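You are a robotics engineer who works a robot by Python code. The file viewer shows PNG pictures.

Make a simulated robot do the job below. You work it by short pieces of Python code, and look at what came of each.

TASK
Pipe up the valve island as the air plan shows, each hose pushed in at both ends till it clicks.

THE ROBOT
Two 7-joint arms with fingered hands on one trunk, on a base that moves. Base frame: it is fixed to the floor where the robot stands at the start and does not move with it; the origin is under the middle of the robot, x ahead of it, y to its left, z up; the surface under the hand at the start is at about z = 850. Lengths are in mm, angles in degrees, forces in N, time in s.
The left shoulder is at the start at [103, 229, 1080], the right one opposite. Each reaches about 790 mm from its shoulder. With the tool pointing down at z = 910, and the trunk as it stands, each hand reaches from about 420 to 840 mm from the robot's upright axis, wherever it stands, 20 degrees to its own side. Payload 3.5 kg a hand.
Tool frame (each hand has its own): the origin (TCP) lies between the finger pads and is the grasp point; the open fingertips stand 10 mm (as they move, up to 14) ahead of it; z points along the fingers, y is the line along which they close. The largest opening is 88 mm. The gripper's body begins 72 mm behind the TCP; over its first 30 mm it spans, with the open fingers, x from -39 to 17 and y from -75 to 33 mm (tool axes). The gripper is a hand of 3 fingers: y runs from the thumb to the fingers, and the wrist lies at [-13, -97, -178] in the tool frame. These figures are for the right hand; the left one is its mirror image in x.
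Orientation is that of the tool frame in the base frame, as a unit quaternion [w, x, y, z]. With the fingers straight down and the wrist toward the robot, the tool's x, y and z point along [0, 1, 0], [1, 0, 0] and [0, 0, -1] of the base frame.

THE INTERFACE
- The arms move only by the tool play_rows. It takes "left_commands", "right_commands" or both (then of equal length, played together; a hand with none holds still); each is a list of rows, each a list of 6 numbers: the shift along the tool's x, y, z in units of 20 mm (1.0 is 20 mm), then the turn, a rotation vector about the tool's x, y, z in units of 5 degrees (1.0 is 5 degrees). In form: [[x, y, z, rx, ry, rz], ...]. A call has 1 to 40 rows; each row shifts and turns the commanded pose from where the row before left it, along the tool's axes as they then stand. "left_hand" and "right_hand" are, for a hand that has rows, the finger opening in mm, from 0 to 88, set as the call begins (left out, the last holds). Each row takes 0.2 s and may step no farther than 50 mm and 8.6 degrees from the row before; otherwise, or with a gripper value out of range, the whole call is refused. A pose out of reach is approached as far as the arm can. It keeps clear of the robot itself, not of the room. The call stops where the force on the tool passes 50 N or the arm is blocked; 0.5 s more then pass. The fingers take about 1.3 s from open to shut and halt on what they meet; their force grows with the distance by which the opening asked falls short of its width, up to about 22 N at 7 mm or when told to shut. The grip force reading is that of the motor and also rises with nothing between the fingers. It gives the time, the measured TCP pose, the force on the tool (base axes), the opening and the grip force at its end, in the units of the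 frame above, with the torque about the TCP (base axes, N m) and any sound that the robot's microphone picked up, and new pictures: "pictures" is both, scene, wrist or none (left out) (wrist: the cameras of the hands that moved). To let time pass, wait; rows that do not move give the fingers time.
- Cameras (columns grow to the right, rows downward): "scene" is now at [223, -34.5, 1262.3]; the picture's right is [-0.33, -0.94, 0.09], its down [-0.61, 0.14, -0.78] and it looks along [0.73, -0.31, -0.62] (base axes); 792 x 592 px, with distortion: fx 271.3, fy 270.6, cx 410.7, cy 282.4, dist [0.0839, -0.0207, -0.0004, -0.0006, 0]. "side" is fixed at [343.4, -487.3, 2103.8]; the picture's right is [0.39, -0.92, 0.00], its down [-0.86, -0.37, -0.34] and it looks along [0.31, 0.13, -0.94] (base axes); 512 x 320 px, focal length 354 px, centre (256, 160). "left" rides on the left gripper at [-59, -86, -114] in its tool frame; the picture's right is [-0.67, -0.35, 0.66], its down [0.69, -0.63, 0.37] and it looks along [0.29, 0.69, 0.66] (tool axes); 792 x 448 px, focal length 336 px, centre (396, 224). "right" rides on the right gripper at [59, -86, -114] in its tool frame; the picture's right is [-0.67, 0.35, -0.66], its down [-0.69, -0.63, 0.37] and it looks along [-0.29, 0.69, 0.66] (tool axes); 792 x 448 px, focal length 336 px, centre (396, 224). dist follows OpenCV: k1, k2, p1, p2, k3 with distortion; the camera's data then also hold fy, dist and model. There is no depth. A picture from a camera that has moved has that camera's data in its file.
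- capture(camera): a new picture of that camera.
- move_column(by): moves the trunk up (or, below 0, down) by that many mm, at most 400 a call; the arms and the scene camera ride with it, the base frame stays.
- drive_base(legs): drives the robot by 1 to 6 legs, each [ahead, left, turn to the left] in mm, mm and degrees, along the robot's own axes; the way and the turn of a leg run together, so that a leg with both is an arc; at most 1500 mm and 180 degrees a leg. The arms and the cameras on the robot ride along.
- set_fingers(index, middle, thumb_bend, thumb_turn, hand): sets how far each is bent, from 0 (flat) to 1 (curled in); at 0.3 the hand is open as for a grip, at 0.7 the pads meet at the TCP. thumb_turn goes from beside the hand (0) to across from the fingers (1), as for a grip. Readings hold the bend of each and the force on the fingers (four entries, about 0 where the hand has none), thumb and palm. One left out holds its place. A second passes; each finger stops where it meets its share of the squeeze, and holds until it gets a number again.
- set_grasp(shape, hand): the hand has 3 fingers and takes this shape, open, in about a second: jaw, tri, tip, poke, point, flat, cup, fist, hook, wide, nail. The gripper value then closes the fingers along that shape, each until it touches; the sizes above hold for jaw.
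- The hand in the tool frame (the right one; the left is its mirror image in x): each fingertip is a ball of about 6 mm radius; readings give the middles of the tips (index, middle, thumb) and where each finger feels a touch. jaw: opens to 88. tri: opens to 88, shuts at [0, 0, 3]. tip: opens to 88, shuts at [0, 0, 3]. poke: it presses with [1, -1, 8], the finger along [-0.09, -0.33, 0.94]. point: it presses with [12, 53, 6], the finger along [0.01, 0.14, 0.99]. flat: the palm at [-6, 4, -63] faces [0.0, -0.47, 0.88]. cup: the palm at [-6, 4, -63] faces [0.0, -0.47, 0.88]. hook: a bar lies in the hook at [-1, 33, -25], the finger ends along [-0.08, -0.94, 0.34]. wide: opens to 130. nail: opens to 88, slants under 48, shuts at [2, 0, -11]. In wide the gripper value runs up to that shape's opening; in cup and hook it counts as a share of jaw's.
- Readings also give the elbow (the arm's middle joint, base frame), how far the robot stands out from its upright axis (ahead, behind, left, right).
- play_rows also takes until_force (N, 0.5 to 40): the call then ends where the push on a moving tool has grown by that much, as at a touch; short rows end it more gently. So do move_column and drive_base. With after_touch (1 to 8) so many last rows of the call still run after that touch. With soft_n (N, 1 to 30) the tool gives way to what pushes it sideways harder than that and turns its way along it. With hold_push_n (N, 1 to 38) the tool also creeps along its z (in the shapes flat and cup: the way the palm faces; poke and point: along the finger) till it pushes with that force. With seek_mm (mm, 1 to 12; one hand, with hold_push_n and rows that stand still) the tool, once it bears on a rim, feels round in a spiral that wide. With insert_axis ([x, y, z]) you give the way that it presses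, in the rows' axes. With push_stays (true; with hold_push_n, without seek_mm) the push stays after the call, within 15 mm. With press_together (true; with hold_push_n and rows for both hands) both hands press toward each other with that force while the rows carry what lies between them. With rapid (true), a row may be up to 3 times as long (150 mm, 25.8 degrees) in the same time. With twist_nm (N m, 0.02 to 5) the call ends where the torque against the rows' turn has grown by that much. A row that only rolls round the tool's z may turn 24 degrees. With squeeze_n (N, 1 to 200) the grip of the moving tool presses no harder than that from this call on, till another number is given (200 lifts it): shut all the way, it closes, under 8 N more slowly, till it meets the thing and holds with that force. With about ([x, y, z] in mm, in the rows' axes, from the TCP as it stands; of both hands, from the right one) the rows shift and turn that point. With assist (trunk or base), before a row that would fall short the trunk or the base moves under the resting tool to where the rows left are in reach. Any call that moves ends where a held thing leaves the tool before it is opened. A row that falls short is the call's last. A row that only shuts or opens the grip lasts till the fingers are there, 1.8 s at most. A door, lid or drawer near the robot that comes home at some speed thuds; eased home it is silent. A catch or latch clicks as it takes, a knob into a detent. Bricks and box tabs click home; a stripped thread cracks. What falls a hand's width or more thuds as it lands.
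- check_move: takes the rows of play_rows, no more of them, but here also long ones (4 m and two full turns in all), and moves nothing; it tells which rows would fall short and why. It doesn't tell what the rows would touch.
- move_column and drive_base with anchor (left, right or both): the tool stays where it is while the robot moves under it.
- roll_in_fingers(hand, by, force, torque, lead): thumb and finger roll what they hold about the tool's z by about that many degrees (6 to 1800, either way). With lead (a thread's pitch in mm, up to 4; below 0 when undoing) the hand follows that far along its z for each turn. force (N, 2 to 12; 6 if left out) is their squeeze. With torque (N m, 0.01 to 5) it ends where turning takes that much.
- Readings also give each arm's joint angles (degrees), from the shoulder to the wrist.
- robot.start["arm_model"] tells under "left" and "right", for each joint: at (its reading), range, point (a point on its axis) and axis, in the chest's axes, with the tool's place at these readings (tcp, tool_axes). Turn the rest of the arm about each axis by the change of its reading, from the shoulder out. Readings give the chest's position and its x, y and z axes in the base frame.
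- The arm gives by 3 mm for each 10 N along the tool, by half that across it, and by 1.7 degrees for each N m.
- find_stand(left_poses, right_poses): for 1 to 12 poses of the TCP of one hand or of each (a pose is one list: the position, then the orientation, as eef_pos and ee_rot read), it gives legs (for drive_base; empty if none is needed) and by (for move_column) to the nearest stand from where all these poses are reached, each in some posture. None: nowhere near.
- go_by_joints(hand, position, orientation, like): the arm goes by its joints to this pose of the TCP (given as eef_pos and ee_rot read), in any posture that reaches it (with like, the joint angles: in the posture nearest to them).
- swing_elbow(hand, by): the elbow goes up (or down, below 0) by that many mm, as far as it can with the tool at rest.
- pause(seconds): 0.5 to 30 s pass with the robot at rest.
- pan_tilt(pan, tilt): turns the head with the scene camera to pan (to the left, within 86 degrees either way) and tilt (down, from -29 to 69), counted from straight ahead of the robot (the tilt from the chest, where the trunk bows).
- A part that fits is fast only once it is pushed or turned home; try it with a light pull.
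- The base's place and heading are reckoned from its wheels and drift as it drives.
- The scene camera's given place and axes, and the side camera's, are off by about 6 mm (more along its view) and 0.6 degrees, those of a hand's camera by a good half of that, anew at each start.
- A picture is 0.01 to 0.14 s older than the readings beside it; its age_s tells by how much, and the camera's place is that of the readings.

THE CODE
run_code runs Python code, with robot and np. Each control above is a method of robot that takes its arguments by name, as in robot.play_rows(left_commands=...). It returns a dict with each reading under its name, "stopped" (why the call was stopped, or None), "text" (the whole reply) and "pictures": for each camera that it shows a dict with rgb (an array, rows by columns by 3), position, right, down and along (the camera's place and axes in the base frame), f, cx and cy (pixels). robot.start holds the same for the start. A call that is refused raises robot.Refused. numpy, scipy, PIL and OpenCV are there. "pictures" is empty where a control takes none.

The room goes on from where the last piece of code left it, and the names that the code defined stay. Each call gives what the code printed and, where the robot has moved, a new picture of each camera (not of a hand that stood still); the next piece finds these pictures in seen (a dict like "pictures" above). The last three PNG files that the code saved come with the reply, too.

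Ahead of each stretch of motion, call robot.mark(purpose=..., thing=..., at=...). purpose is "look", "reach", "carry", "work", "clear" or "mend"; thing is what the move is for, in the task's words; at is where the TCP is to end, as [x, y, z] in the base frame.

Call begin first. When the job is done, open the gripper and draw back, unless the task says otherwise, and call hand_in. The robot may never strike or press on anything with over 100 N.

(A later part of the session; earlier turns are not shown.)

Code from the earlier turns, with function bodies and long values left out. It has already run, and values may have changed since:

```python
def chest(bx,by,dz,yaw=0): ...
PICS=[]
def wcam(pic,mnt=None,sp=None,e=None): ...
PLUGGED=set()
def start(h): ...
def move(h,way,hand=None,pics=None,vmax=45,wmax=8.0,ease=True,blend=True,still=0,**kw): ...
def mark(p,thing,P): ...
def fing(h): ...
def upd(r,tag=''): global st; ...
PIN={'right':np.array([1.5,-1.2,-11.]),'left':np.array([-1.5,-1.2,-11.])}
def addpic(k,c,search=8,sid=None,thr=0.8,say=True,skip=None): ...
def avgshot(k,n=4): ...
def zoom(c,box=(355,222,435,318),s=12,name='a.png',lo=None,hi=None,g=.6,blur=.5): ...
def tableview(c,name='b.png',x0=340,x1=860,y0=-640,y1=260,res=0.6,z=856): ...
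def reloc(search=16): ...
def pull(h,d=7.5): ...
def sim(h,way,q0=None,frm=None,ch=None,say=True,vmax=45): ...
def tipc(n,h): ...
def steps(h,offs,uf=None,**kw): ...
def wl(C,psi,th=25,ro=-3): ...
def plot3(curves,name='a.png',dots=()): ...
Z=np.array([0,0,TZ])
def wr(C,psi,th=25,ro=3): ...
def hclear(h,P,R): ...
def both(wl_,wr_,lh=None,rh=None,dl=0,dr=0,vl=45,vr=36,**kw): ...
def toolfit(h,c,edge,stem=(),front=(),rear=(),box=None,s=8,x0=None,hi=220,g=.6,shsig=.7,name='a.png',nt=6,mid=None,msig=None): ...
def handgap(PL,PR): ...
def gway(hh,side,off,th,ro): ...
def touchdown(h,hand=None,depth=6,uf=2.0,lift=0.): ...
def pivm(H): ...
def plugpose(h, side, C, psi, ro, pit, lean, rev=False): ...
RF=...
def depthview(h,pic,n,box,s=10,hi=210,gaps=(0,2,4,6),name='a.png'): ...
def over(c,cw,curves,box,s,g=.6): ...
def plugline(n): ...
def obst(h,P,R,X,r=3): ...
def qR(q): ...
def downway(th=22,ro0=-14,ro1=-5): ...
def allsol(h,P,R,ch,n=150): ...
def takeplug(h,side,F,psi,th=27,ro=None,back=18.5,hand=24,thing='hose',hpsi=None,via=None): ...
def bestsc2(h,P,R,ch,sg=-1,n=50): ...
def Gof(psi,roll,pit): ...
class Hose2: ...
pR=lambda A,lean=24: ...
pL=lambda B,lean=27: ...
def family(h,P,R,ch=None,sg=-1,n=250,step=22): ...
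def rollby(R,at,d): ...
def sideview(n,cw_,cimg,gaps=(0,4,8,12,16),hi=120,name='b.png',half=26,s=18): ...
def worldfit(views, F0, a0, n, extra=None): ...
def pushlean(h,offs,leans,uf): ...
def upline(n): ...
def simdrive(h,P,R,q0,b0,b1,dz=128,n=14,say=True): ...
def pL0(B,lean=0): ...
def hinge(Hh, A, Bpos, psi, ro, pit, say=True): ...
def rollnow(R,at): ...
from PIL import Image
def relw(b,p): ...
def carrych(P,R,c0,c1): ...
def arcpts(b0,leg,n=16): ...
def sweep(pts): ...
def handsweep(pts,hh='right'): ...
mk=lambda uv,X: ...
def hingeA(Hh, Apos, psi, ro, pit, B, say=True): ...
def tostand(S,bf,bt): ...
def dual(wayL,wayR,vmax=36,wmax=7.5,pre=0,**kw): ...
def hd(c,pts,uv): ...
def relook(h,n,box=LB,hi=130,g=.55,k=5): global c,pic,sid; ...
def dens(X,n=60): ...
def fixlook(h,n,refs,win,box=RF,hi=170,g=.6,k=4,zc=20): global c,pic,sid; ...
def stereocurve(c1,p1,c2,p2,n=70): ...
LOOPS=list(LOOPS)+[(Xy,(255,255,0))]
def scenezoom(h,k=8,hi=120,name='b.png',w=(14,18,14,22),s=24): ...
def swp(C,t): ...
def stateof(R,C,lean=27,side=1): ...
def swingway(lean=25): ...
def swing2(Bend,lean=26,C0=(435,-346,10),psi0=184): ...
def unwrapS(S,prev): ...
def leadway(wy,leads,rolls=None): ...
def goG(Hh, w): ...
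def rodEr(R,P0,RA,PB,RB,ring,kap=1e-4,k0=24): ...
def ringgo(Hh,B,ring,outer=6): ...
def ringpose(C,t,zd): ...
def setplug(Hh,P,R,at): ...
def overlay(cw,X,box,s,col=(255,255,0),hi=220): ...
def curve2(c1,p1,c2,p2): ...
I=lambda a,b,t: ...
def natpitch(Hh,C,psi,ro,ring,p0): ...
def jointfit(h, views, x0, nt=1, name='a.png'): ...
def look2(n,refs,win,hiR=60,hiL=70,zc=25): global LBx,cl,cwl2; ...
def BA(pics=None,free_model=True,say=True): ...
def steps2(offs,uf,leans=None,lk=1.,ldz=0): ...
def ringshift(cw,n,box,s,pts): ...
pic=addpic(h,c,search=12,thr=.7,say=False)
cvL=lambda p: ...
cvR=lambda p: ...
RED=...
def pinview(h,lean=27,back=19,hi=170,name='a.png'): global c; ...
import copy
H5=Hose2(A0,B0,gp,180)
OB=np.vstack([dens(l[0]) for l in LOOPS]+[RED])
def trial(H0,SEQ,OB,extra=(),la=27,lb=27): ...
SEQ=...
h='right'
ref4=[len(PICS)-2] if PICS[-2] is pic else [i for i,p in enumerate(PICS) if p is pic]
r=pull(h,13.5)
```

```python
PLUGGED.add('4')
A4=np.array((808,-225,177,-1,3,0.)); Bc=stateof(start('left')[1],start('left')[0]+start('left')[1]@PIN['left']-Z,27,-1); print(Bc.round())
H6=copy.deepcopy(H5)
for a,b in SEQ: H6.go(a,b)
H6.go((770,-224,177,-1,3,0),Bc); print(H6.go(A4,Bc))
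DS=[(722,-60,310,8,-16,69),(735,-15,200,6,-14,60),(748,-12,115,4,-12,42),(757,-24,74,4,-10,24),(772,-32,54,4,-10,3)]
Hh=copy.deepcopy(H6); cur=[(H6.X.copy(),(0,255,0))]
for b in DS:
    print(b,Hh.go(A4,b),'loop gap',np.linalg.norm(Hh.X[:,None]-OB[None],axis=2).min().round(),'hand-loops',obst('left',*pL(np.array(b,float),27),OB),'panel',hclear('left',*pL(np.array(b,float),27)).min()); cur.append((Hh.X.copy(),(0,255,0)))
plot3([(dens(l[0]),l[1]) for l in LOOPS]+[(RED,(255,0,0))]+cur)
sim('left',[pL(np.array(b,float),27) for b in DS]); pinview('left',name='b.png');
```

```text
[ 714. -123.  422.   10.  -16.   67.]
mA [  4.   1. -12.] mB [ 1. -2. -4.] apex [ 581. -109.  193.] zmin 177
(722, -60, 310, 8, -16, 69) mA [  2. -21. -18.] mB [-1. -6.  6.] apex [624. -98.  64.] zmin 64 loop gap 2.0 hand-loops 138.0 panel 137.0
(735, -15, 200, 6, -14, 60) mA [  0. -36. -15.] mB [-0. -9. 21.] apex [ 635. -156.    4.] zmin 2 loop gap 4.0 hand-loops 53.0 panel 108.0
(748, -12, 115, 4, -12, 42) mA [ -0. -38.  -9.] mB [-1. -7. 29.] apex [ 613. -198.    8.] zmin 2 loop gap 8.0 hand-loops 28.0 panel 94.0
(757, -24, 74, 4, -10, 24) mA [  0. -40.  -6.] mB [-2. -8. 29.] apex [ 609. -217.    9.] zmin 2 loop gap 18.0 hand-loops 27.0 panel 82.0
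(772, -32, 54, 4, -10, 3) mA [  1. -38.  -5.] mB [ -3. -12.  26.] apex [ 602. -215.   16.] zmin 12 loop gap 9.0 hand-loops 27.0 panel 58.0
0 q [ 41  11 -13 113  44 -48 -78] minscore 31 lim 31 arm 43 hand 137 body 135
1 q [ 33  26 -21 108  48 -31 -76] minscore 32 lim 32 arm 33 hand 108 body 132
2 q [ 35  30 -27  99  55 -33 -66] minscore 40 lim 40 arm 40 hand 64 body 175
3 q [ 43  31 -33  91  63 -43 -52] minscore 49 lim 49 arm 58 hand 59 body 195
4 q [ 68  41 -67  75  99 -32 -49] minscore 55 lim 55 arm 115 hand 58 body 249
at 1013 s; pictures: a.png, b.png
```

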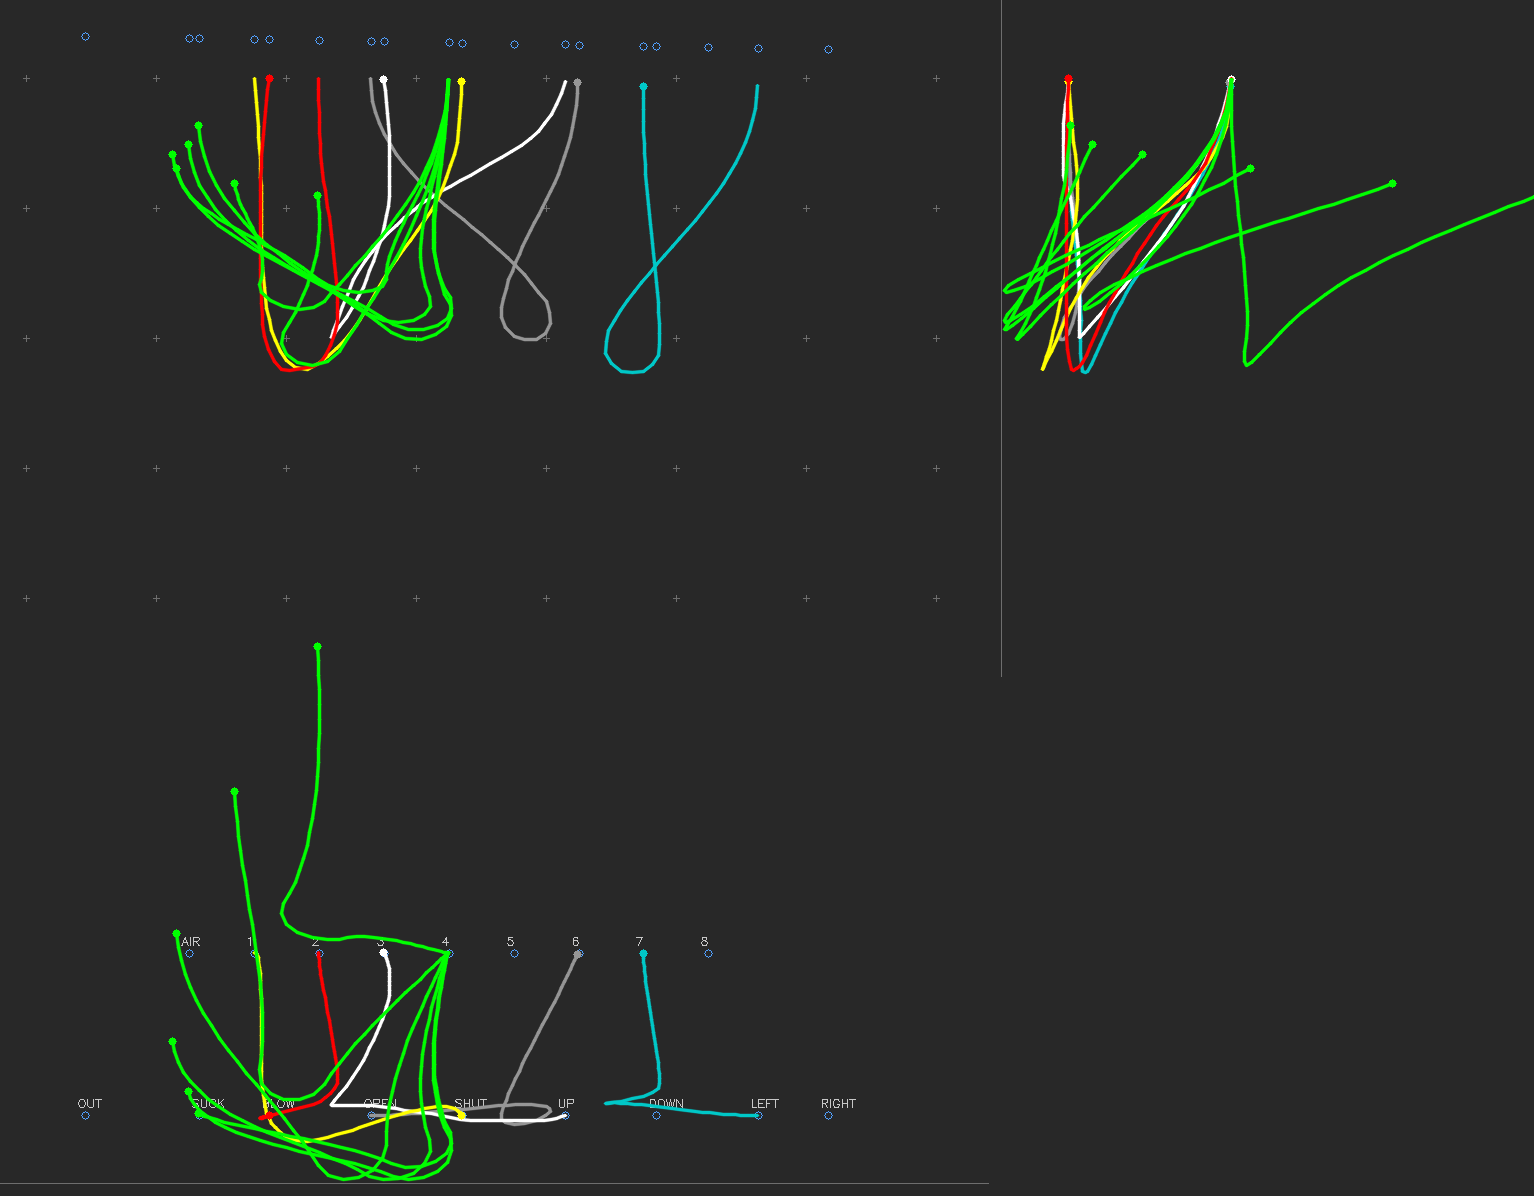

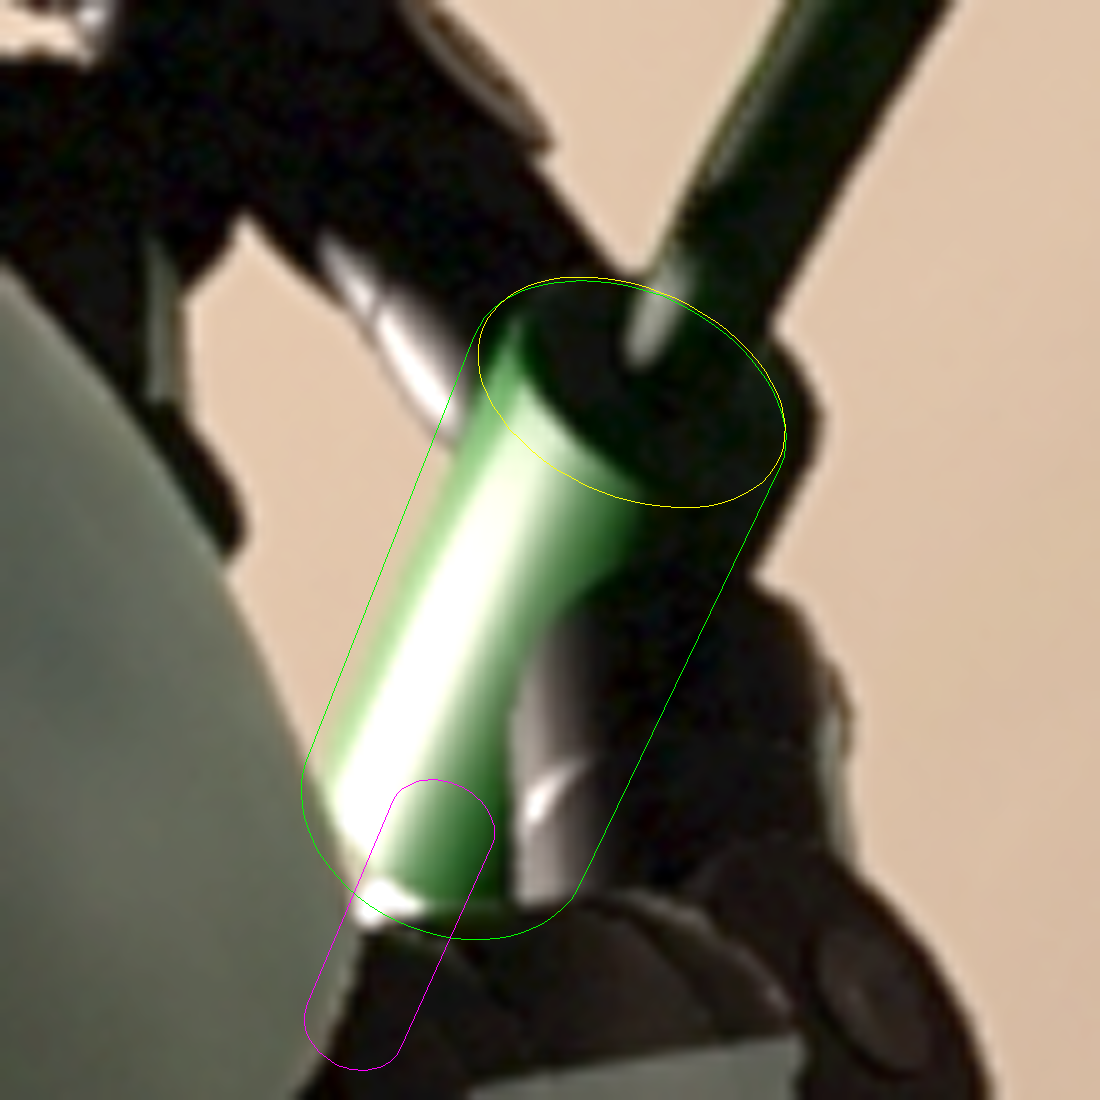

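```python
cwS=reloc(); tableview(cwS,'a.png',330,600,-860,-440,.4,857)
res=[]
gR=wr((444,-539,10),104,27,3); gL=wl((392,-541,10),104,27,-3)
for yaw in (-10,0,15,30):
  for bx_ in (-160,-100,-40,20):
    for by_ in (-650,-550,-450,-350):
        ch=chest(bx_,by_,110,yaw); res.append((min(bestsc2('right',*gR,ch,-1,30),bestsc2('left',*gL,ch,-1,30)),bx_,by_,yaw,bestsc2('right',*gR,ch,-1,30),bestsc2('right',*gR,ch,1,30),bestsc2('left',*gL,ch,-1,30)))
for x in sorted(res,reverse=True)[:16]: print(x)
print(hclear('right',*gR),handgap(gL,gR))
```

```text
scene 3 ports; offset [ 0.   0.5 -0.3] spread [0.  0.1 0.1] ncc 0.95 {'AIR': ([0.4, -0.2], 0.96, 1.0), 'OUT': ([0.5, -0.3], 0.95, 1.0), 'SUCK': ([0.6, -0.4], 0.98, 1.0)}
rms 0.33 panel [ 827.05   -1.04 1027.82  902.8 ] +- [0. 0. 0. 0.] pitch -49.97 stand [15.52  1.23 -1.62] +- [0.48 0.98 0.09]
base [148.6 -74.4  -2. ]
(23, 20, -650, 30, 20, 43, 17)
(18, -40, -650, 30, 18, 48, 15)
(13, -40, -650, 15, 13, 14, 32)
(13, -100, -650, 30, 13, 22, 3)
(12, 20, -650, 15, 8, 43, 16)
(11, 20, -550, 15, 14, 50, 14)
(11, -40, -450, 0, 9, 21, 16)
(9, 20, -550, 0, 10, 36, 12)
(7, 20, -450, 0, 7, 50, 7)
(6, 20, -550, -10, 6, 7, 12)
(5, 20, -550, 30, 15, 44, 5)
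(5, -40, -550, 15, 10, 40, 19)
(3, 20, -350, -10, 6, 37, 4)
(-4, -100, -550, 15, -4, -4, 13)
(-8, 20, -650, 0, -8, -8, 7)
(-99, 20, -350, 30, 9, 40, -99)
[  3.  33.  55.  84. 104. 118.  55.  16.] -13.0
at 1013 s; pictures: a.png
```

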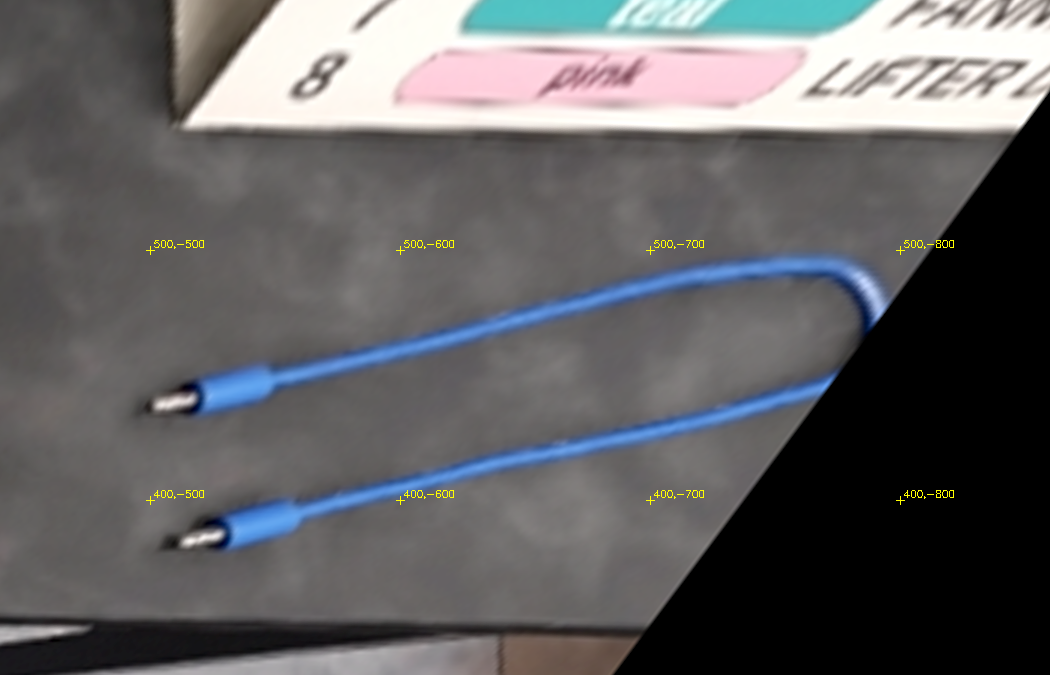

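```python
Ab=np.array((444.7,-536.5,7,103,-4,0.)); Bb=np.array((390.3,-546.5,7,103,-3,0.))
for ro in (3,-4,-8):
    for ln in (27,22): print(ro,ln,hclear('right',*pR(np.r_[Ab[:4],ro,0],ln)),hclear('right',*pR(np.r_[Ab[:2],78,103,ro,0],ln)).min())
gR=pR(Ab,27); gL=pL(Bb,27)
for b2 in ((370,-560,110,103,-8,30),(360,-555,80,103,-6,22),(350,-550,40,103,-3,8),(350,-560,110,103,-8,30)):
    print(b2,handgap(pL(np.array(b2,float),27),gR),handgap(pL(np.array(b2,float),27),pR(Ab+[0,0,70,0,0,0],27)))
gL2=pL(np.array((355,-555,90,103,-6,24.)),27); res=[]
for yaw in (0,10,20,30):
  for bx_ in (-90,-60,-30):
    for by_ in (-700,-620,-540,-460):
        ch=chest(bx_,by_,110,yaw); s=(bestsc2('right',*gR,ch,1,30),bestsc2('left',*gL,ch,-1,30),bestsc2('left',*gL2,ch,-1,30)); res.append((min(s),bx_,by_,yaw,s))
for x in sorted(res,reverse=True)[:14]: print(x)
```

```text
3 27 [  2.  31.  54.  82. 103. 117.  53.  14.] 38.0
3 22 [  7.  36.  56.  85. 104. 118.  54.  19.] 43.0
-4 27 [ 14.  44.  66.  91. 108. 119.  58.  36.] 50.0
-4 22 [ 20.  49.  69.  93. 109. 120.  59.  42.] 56.0
-8 27 [ 22.  52.  73.  95. 110. 120.  61.  49.] 57.0
-8 22 [ 28.  57.  76.  97. 112. 121.  62.  54.] 63.0
(370, -560, 110, 103, -8, 30) 45.0 1.0
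(360, -555, 80, 103, -6, 22) 25.0 3.0
(350, -550, 40, 103, -3, 8) 16.0 19.0
(350, -560, 110, 103, -8, 30) 54.0 19.0
(19, -30, -700, 20, (29, 26, 19))
(16, -60, -700, 30, (38, 26, 16))
(13, -90, -700, 30, (25, 13, 18))
(11, -30, -540, 0, (25, 15, 11))
(11, -60, -700, 20, (11, 24, 21))
(10, -60, -540, 10, (33, 20, 10))
(10, -60, -620, 10, (10, 15, 20))
(8, -30, -540, 10, (46, 16, 8))
(7, -30, -700, 30, (49, 21, 7))
(5, -30, -620, 10, (30, 5, 19))
(3, -30, -460, 0, (37, 9, 3))
(3, -30, -620, 30, (41, 14, 3))
(3, -30, -620, 20, (49, 18, 3))
(3, -60, -460, 0, (21, 15, 3))
at 1013 s; pictures: none, as the robot has not moved
```

```python
P,R=start('right'); wRr=[(P-26*R[:,2]+[2,0,0],R),pR(np.array((735,-245,262,5,3,0.)),27),pR(np.array((620,-255,240,28,0,0.)),27)]
sim('right',wRr); print([hclear('right',*w).min() for w in wRr],[handgap(start('left'),w) for w in wRr])
mark('clear','green hose plug in port 4',wRr[-1][0])
r=upd(robot.play_rows(right_commands=[[0]*6]*2,right_hand=24),'open')
DS=[(722,-60,310,12,-16,69),(735,-18,200,16,-14,58)]
wLd=[pL(np.array(b,float),25) for b in DS]; sim('left',wLd)
r=move('right',wRr[:1],vmax=16)
mark('carry','green hose plug to SUCK',wLd[-1][0])
r=both(wLd,wRr[1:],dl=1,vl=30,vr=40); fing('left'); pinview('left',lean=25);
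```

```text
0 q [ 111   46 -120   62  -17   48   61] minscore 27 lim 27 arm 148 hand 27 body 251
1 q [ 114   63 -107   81  -38   49   75] minscore 33 lim 33 arm 156 hand 60 body 263
2 q [ 110   76 -102  103  -46   59   59] minscore 41 lim 41 arm 166 hand 127 body 285
[np.float64(27.0), np.float64(99.0), np.float64(162.0)] [np.float64(142.0), np.float64(105.0), np.float64(144.0)]
0 q [ 41   8 -12 114  38 -53 -73] minscore 30 lim 30 arm 40 hand 139 body 122
1 q [ 35  23 -24 111  23 -41 -48] minscore 30 lim 30 arm 31 hand 110 body 122
right t=1017.1 P=[ 798.3 -223.8 1041.7] F=[-0.4 -0.1 -0.1] M=[ 0.03 -0.03  0.  ] w=25.1 g=0.1 q=[ 115   45 -127   64   -7   47   56] el=[ 468. -405. 1301.] err=[-3.2  0.6 -1.3] 0.1deg
   left_touch : [[-3.1, 4.1, -10.7], None, [-3.2, -8.4, -11.2]]
   right joints allow a turn about the tool's z of : [160.0, -40.0]
left t=1019.7 P=[ 745.4  -16.3 1050.7] F=[-0.8  0.3 -0.9] M=[-0.01 -0.03  0.  ] w=7.7 g=9.8 q=[ 32  19 -20 111  27 -42 -56] el=[367. 231. 928.] err=[-0.8  2.1 -0.7] 0.3deg
right t=1019.7 P=[ 622.  -252.2 1081.5] F=[-0.4  0.4 -0.3] M=[ 0.01  0.03 -0.01] w=25.1 g=0.1 q=[ 127   73 -126  103  -27   54   46] el=[ 372. -507. 1348.] err=[-3.  -1.2 -0.4] 0.3deg
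  tips [[-3.3, 9.0, -9.5], [6.5, -1.7, -49.1], [-2.6, -10.8, -11.2]] ff [8.8, 0.1, 0.0, 0.1, 9.1, 0.0] touch [[-3.1, 6.6, -9.9], None, [-2.0, -8.2, -11.4]]
at 1020 s; pictures: scene, right, left, side, a.png
```

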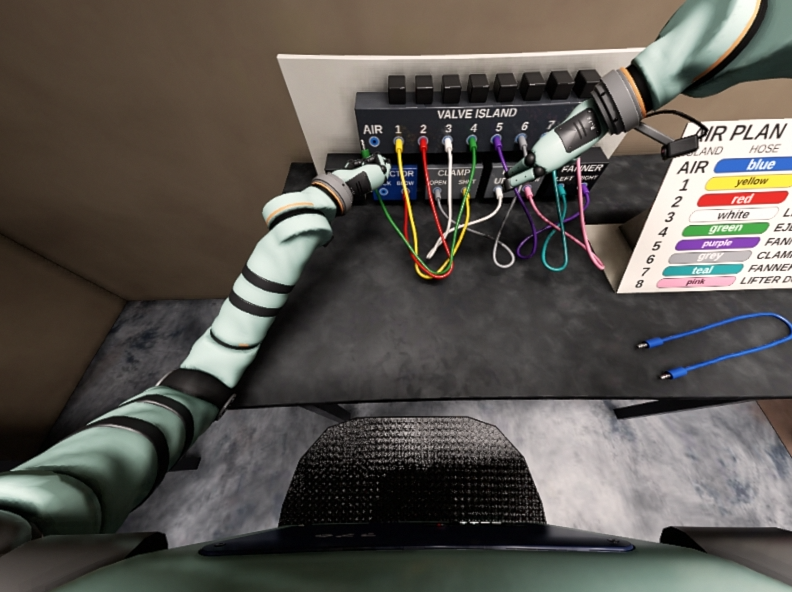

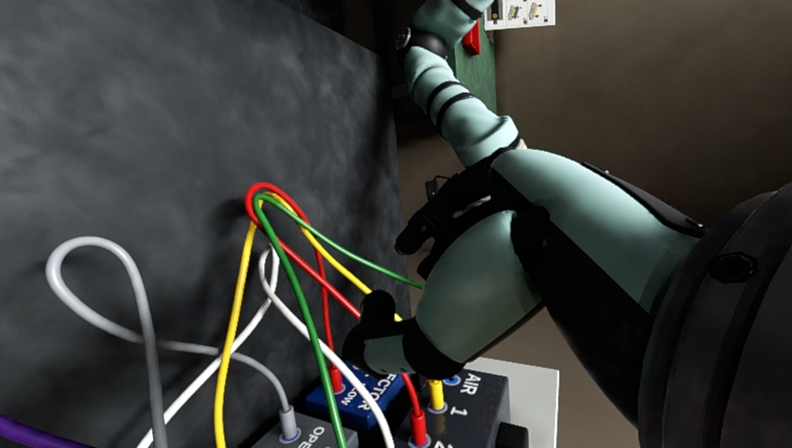

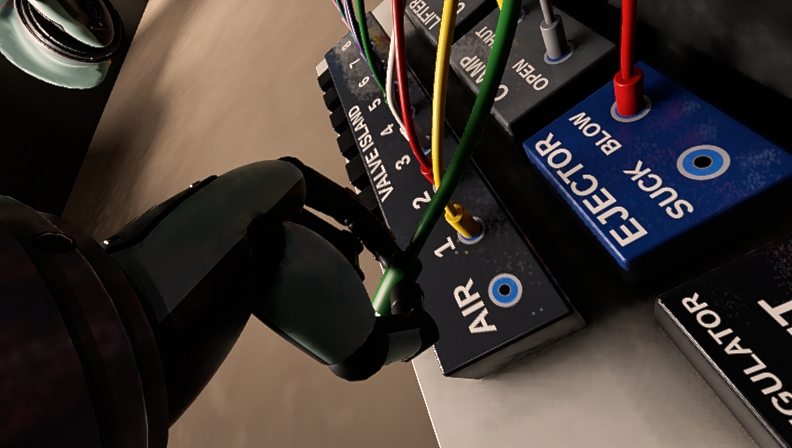

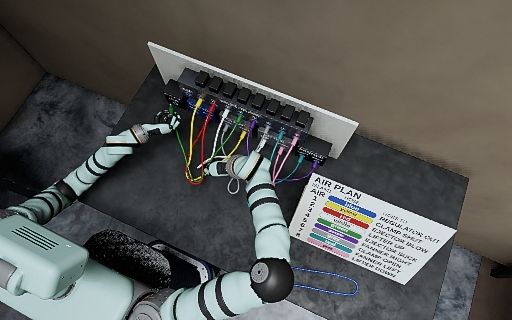

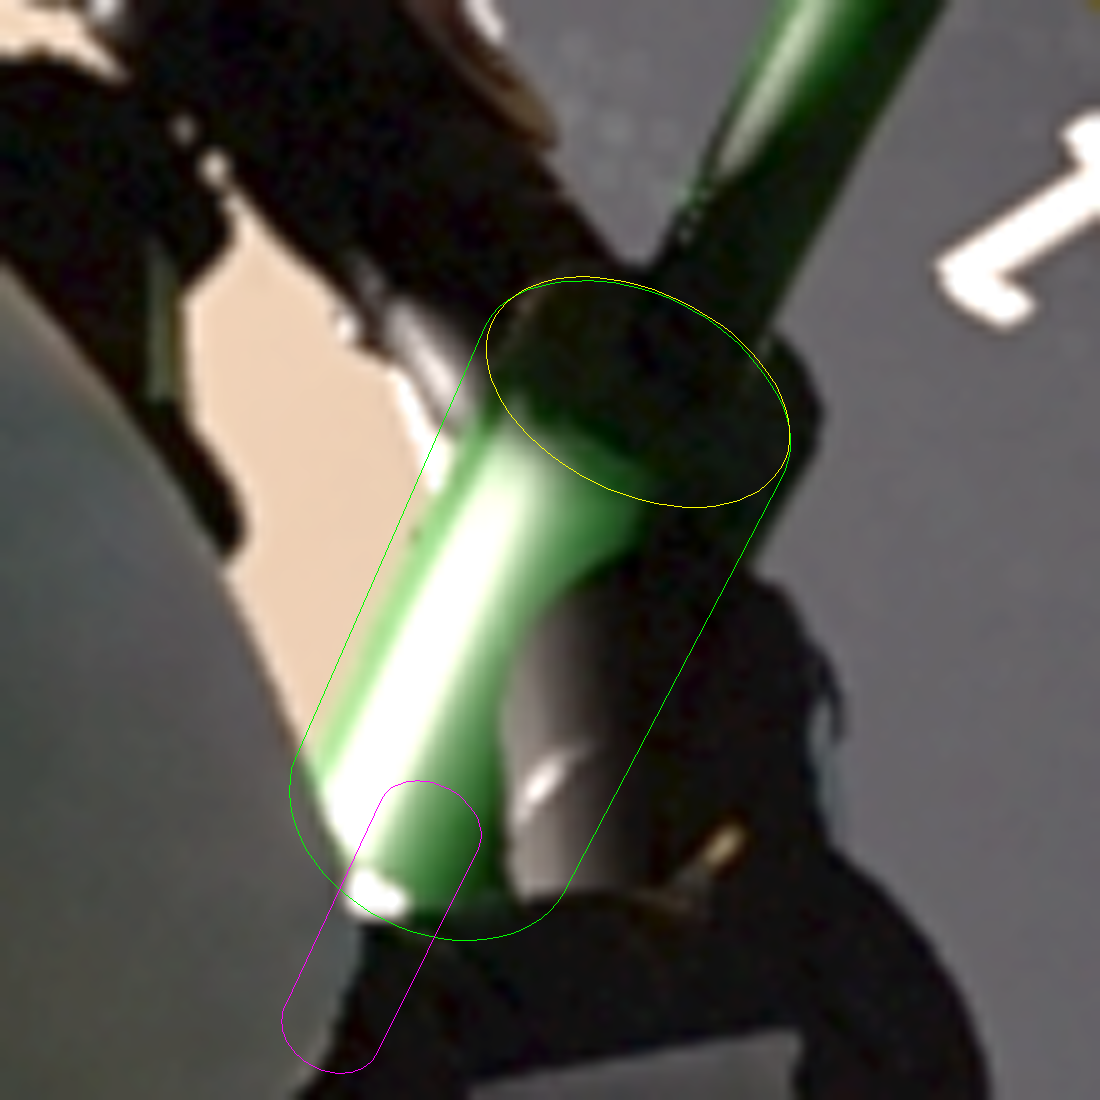

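```python
h='left'; lean=25; at=np.array([np.cos(np.radians(lean)),0,np.sin(np.radians(lean))]); Ft=PIN[h]+19*at
cwS=reloc(); fixlook(h,'SUCK',None,None); refS=[i for i,p in enumerate(PICS) if p is pic]; print(refS)
DS=[(746,-14,118,16,-12,37),(752,-24,74,10,-10,17)]
wLd=[pL(np.array(b,float),25) for b in DS]; sim('left',wLd); print([hclear(h,*w).min() for w in wLd],[obst(h,*w,OB) for w in wLd])
mark('carry','green hose plug to SUCK',wLd[-1][0])
r=move(h,wLd,vmax=24); fing(h); pinview('left',lean=25);
```

```text
scene 2 ports; offset [ 0.   0.3 -0. ] spread [0. 0. 0.] ncc 0.95 {'AIR': ([0.2, -0.1], 0.95, 1.0), 'SUCK': ([0.3, -0.0], 0.96, 1.0)}
rms 0.32 panel [ 827.05   -1.04 1027.82  902.8 ] +- [0. 0. 0. 0.] pitch -49.97 stand [15.51  1.24 -1.62] +- [0.47 0.98 0.09]
base [145.4 -72.4  -2. ]
{'AIR': [0.0, -0.1], 'SUCK': [0.0, 0.1]}
cam [ 746.6  -17.2 1051. ] read [ 744.9  -16.  1050.7] used [ 746.1  -17.3 1051. ]
  tip (est) rel port [-78.3  20.5 177. ] heading 17.3 pitch 57.9
[289]
0 q [ 36  24 -25 101  34 -47 -39] minscore 36 lim 36 arm 42 hand 80 body 165
1 q [ 48  34 -39  90  60 -46 -33] minscore 46 lim 46 arm 55 hand 76 body 179
[np.float64(94.0), np.float64(82.0)] [np.float64(21.0), np.float64(24.0)]
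left t=1021.9 P=[760.  -26.3 918.2] F=[1.  0.7 0.5] M=[ 0.02 -0.02 -0.01] w=7.7 g=9.8 q=[ 40  20 -20  91  59 -62 -44] el=[402. 222. 953.] err=[-0.7 -0.9  0. ] 0.4deg
   left_touch : [[-3.5, 6.0, -9.9], None, [-2.4, -7.7, -11.9]]
   left joints allow a turn about the tool's z of : [280.0, -50.0]
  tips [[-3.3, 9.0, -9.5], [6.5, -1.7, -49.1], [-1.3, -12.6, -11.6]] ff [8.5, 0.0, 0.1, 0.0, 8.7, 0.0] touch [[-3.5, 6.0, -9.9], None, [-2.4, -7.7, -11.9]]
at 1022 s; pictures: scene, left, side, a.png
```

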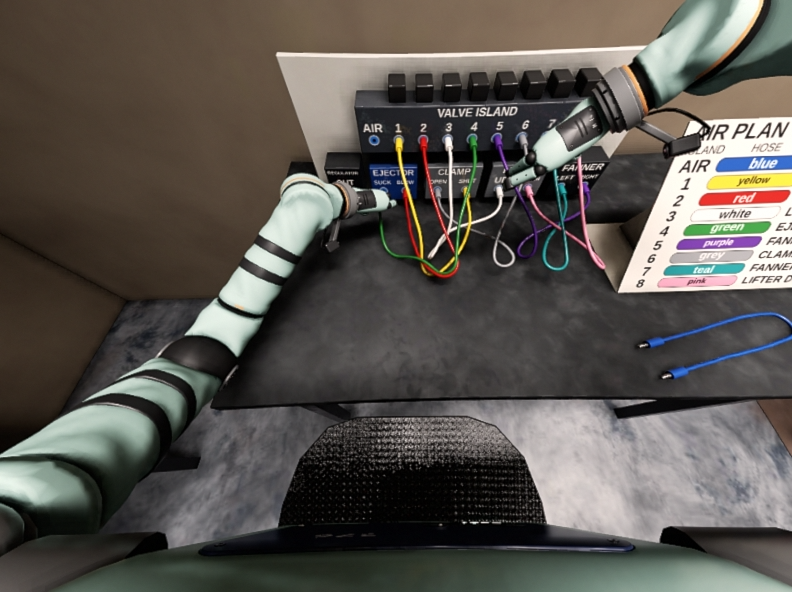

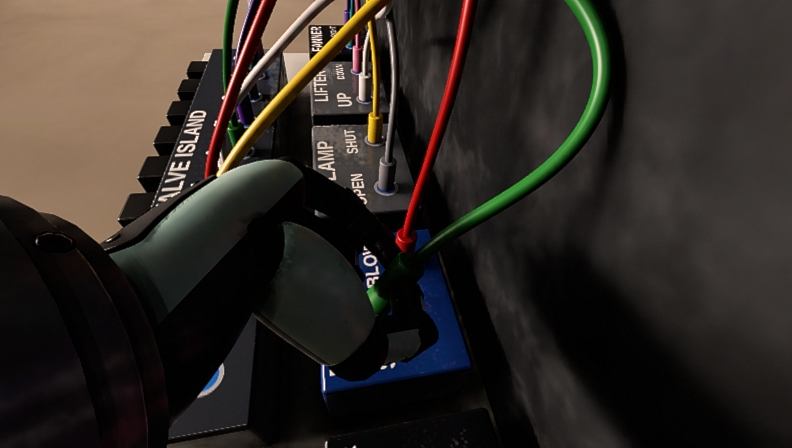

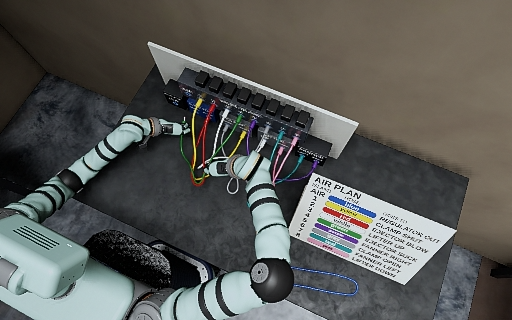

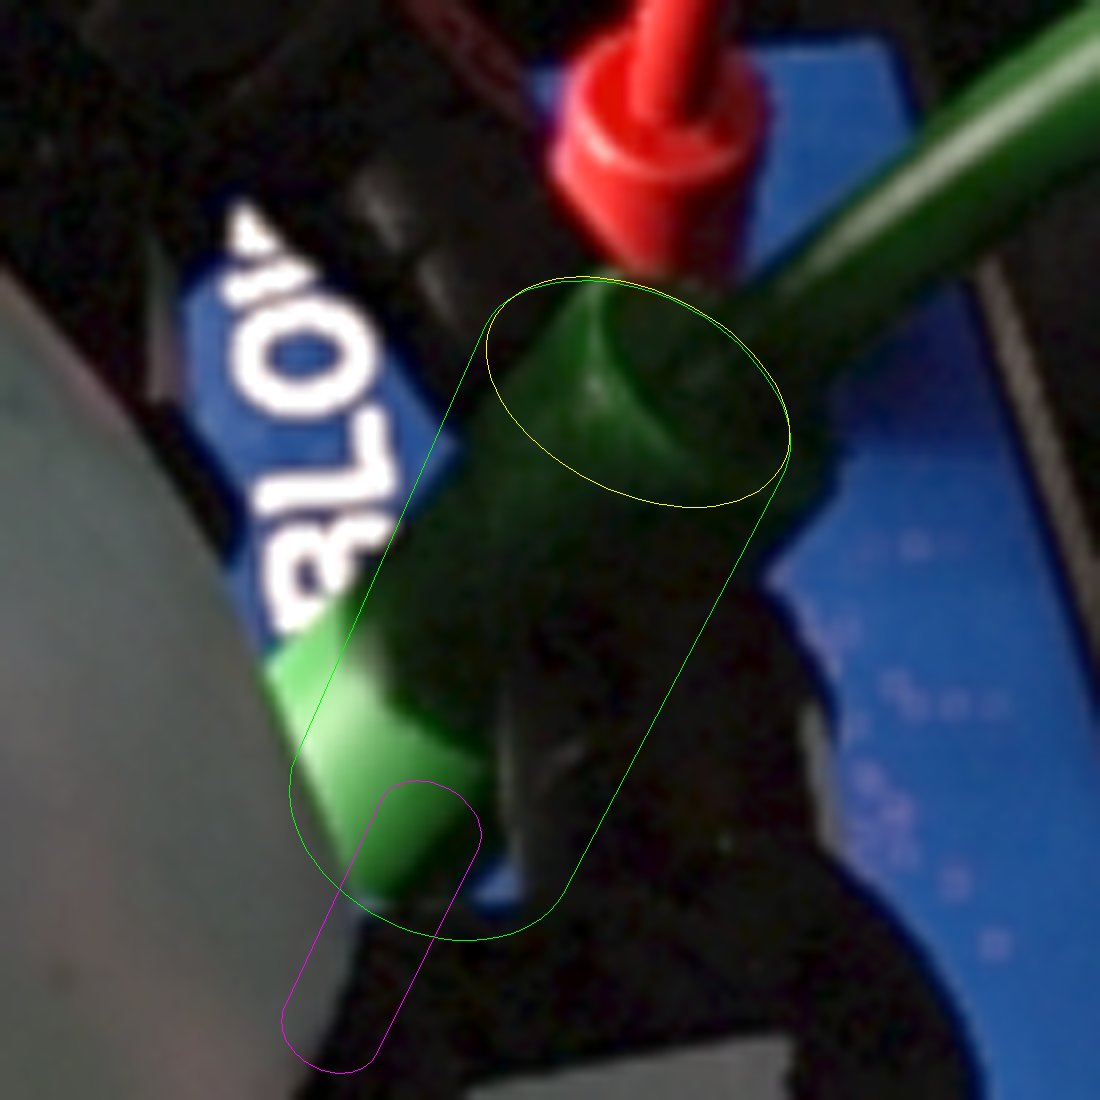

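```python
c=avgshot(h,6); cwS=reloc(); cR=avgshot('right',3)
lean=5; at=np.array([np.cos(np.radians(lean)),0,np.sin(np.radians(lean))]); Ft=PIN[h]+19*at
Ft,at=toolfit(h,c,[(455,455),(390,540),(345,598),(285,640),(772,572),(812,525)],rear=[(598,285),(600,340),(625,400),(680,455),(842,470),(835,400)],box=RF,s=10,x0=(Ft,at),nt=1,hi=120); tipc('SUCK',h)
Image.fromarray(zoom(cwS,(350,170,500,300),7,None,hi=200,g=.6)).save('b.png')
Image.fromarray(zoom(cR,(180,140,480,420),4,None,hi=200,g=.6)).save('c.png')
```

```text
scene 1 ports; offset [ 0.   0.6 -0.3] spread [0. 0. 0.] ncc 0.96 {'AIR': ([0.6, -0.3], 0.96, 1.0)}
rms 0.32 panel [ 827.05   -1.04 1027.82  902.8 ] +- [0. 0. 0. 0.] pitch -49.97 stand [15.17  1.15 -1.62] +- [0.42 0.97 0.09]
base [146.3 -73.4  -2. ]
front [16.  -0.1 -6.9] axis [0.98 0.05 0.17] +- [1.1 1.1] lean 9.9 yaw 2.8 shift/bias [-0.2 -0.1 -0.5] tip [31.3  0.7 -4.2] +- [0.5 0.9 0.9]
  res [ 0.  -1.3 -2.1  2.5  0.4 -0.3  0.2 -0.8  0.4 -0.  -1.8  0.8 -0.4 -0.2  0.2  0.3 -0.9  0.2 -0.1 -1.1] pinch behind front 19.4 mid [ -3.   -0.8 -10.9] 1
  tip (est) rel port [-50.3  13.3  39.3] heading 10.8 pitch 32.3
at 1023 s; pictures: a.png, b.png, c.png
```

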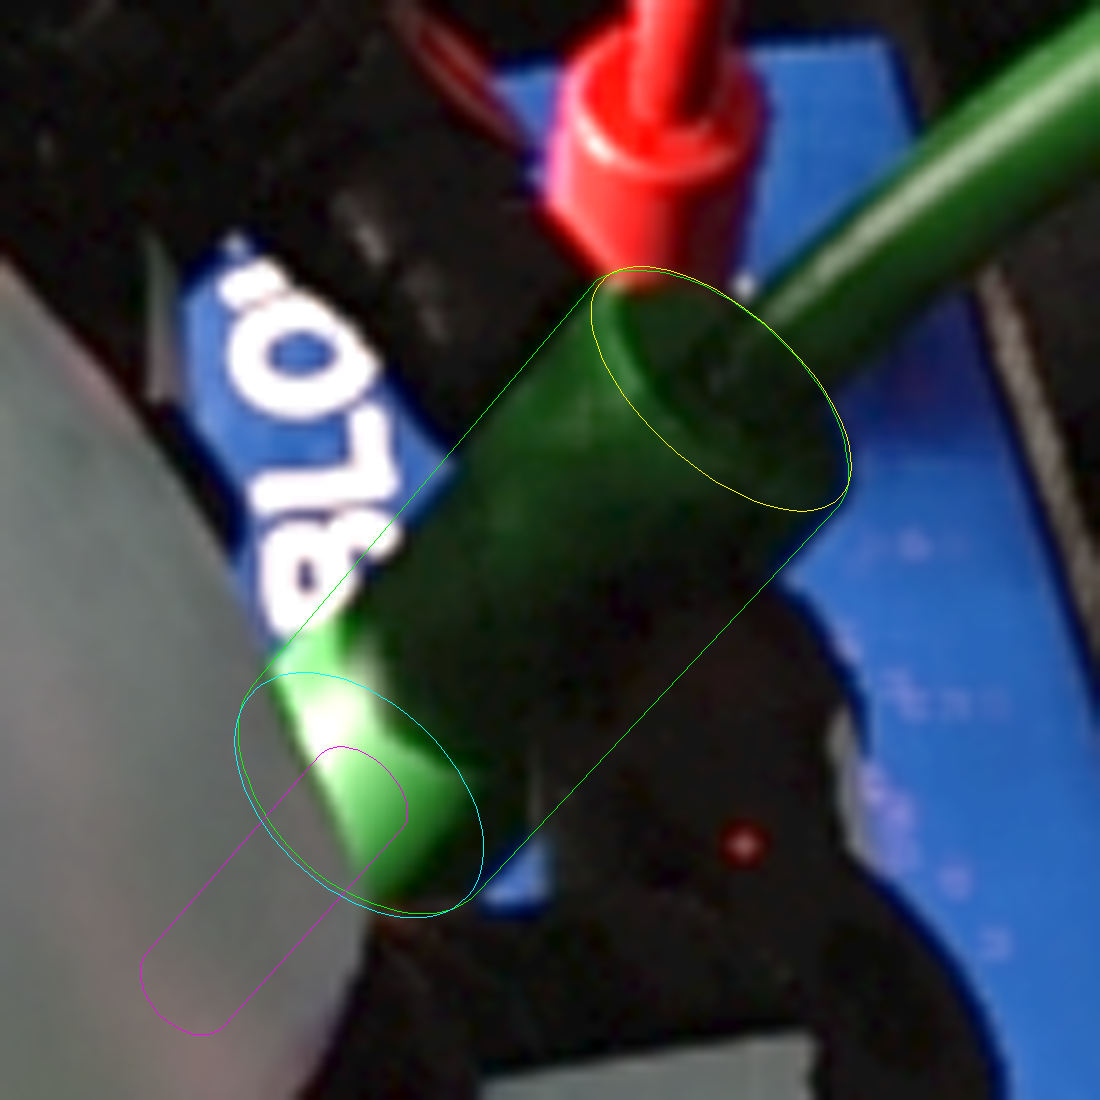

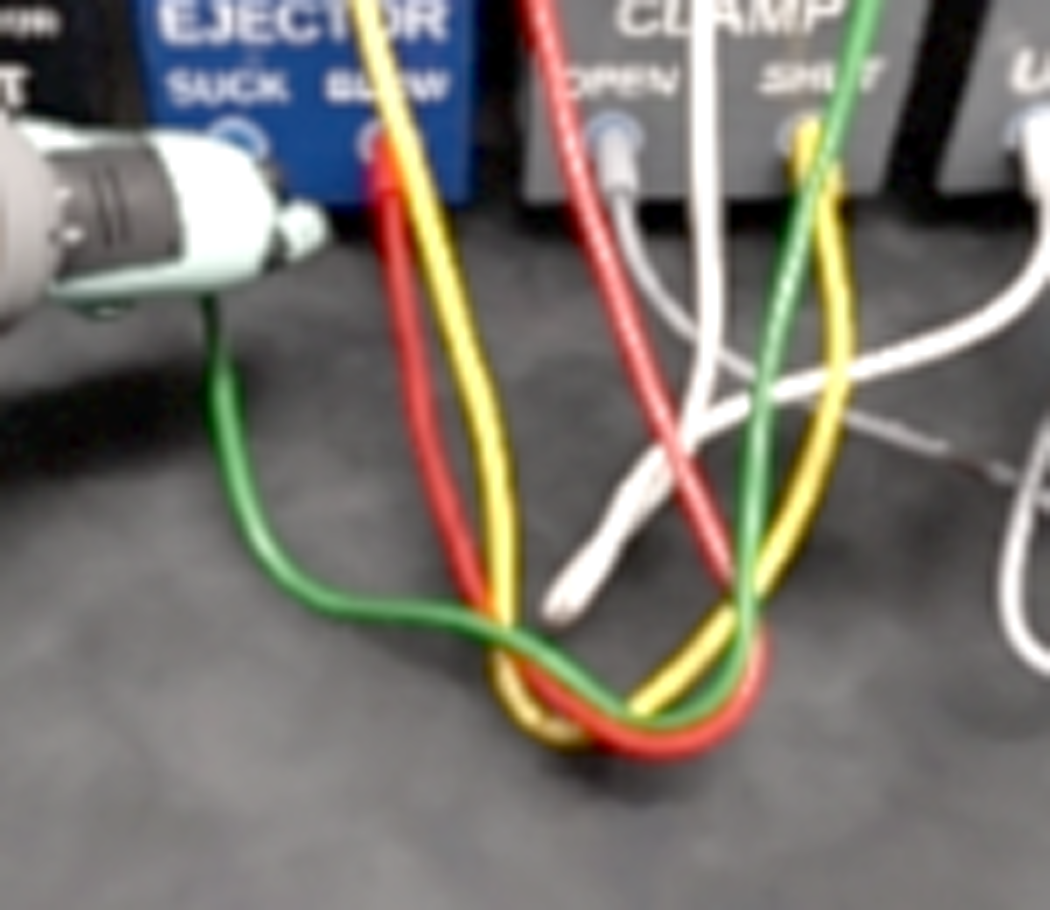

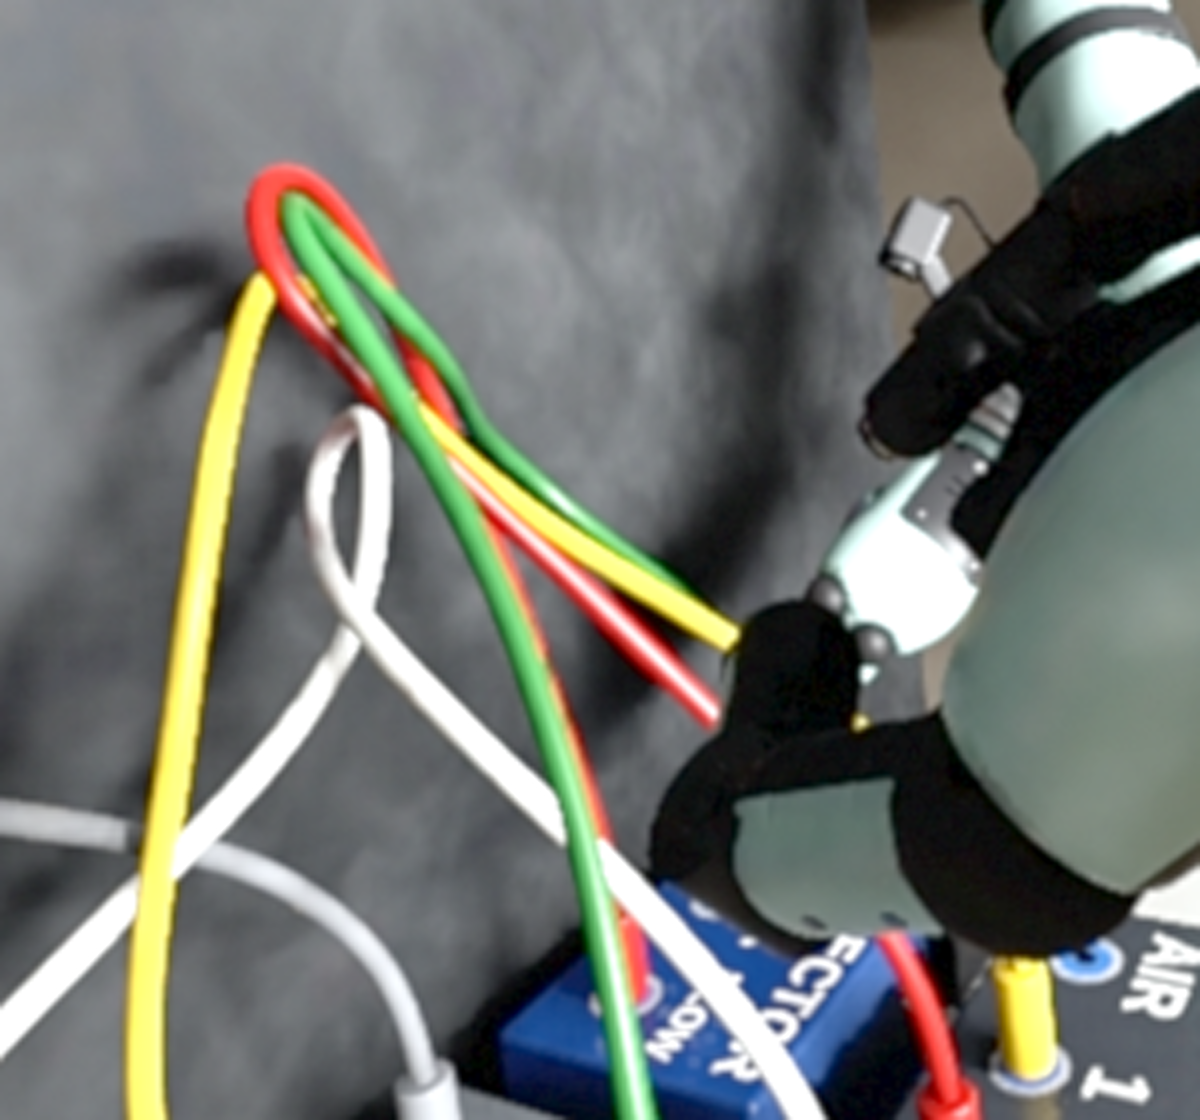

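```python
picR=addpic('right',cR,search=12,thr=.7,say=True); picL=addpic('left',c,search=12,thr=.7,say=True)
cwR=wcam(picR); cwL=wcam(picL)
Image.fromarray(zoom(c,(380,0,660,290),4,None,hi=200,g=.6)).save('a.png')
```

```text
right 1 ports; offset [-0.  -1.2 -0.2] spread [0. 0. 0.] ncc 0.96 {'AIR': ([-1.2, -0.2], 0.96, 0.46)}
left no ports
at 1023 s; pictures: a.png
```

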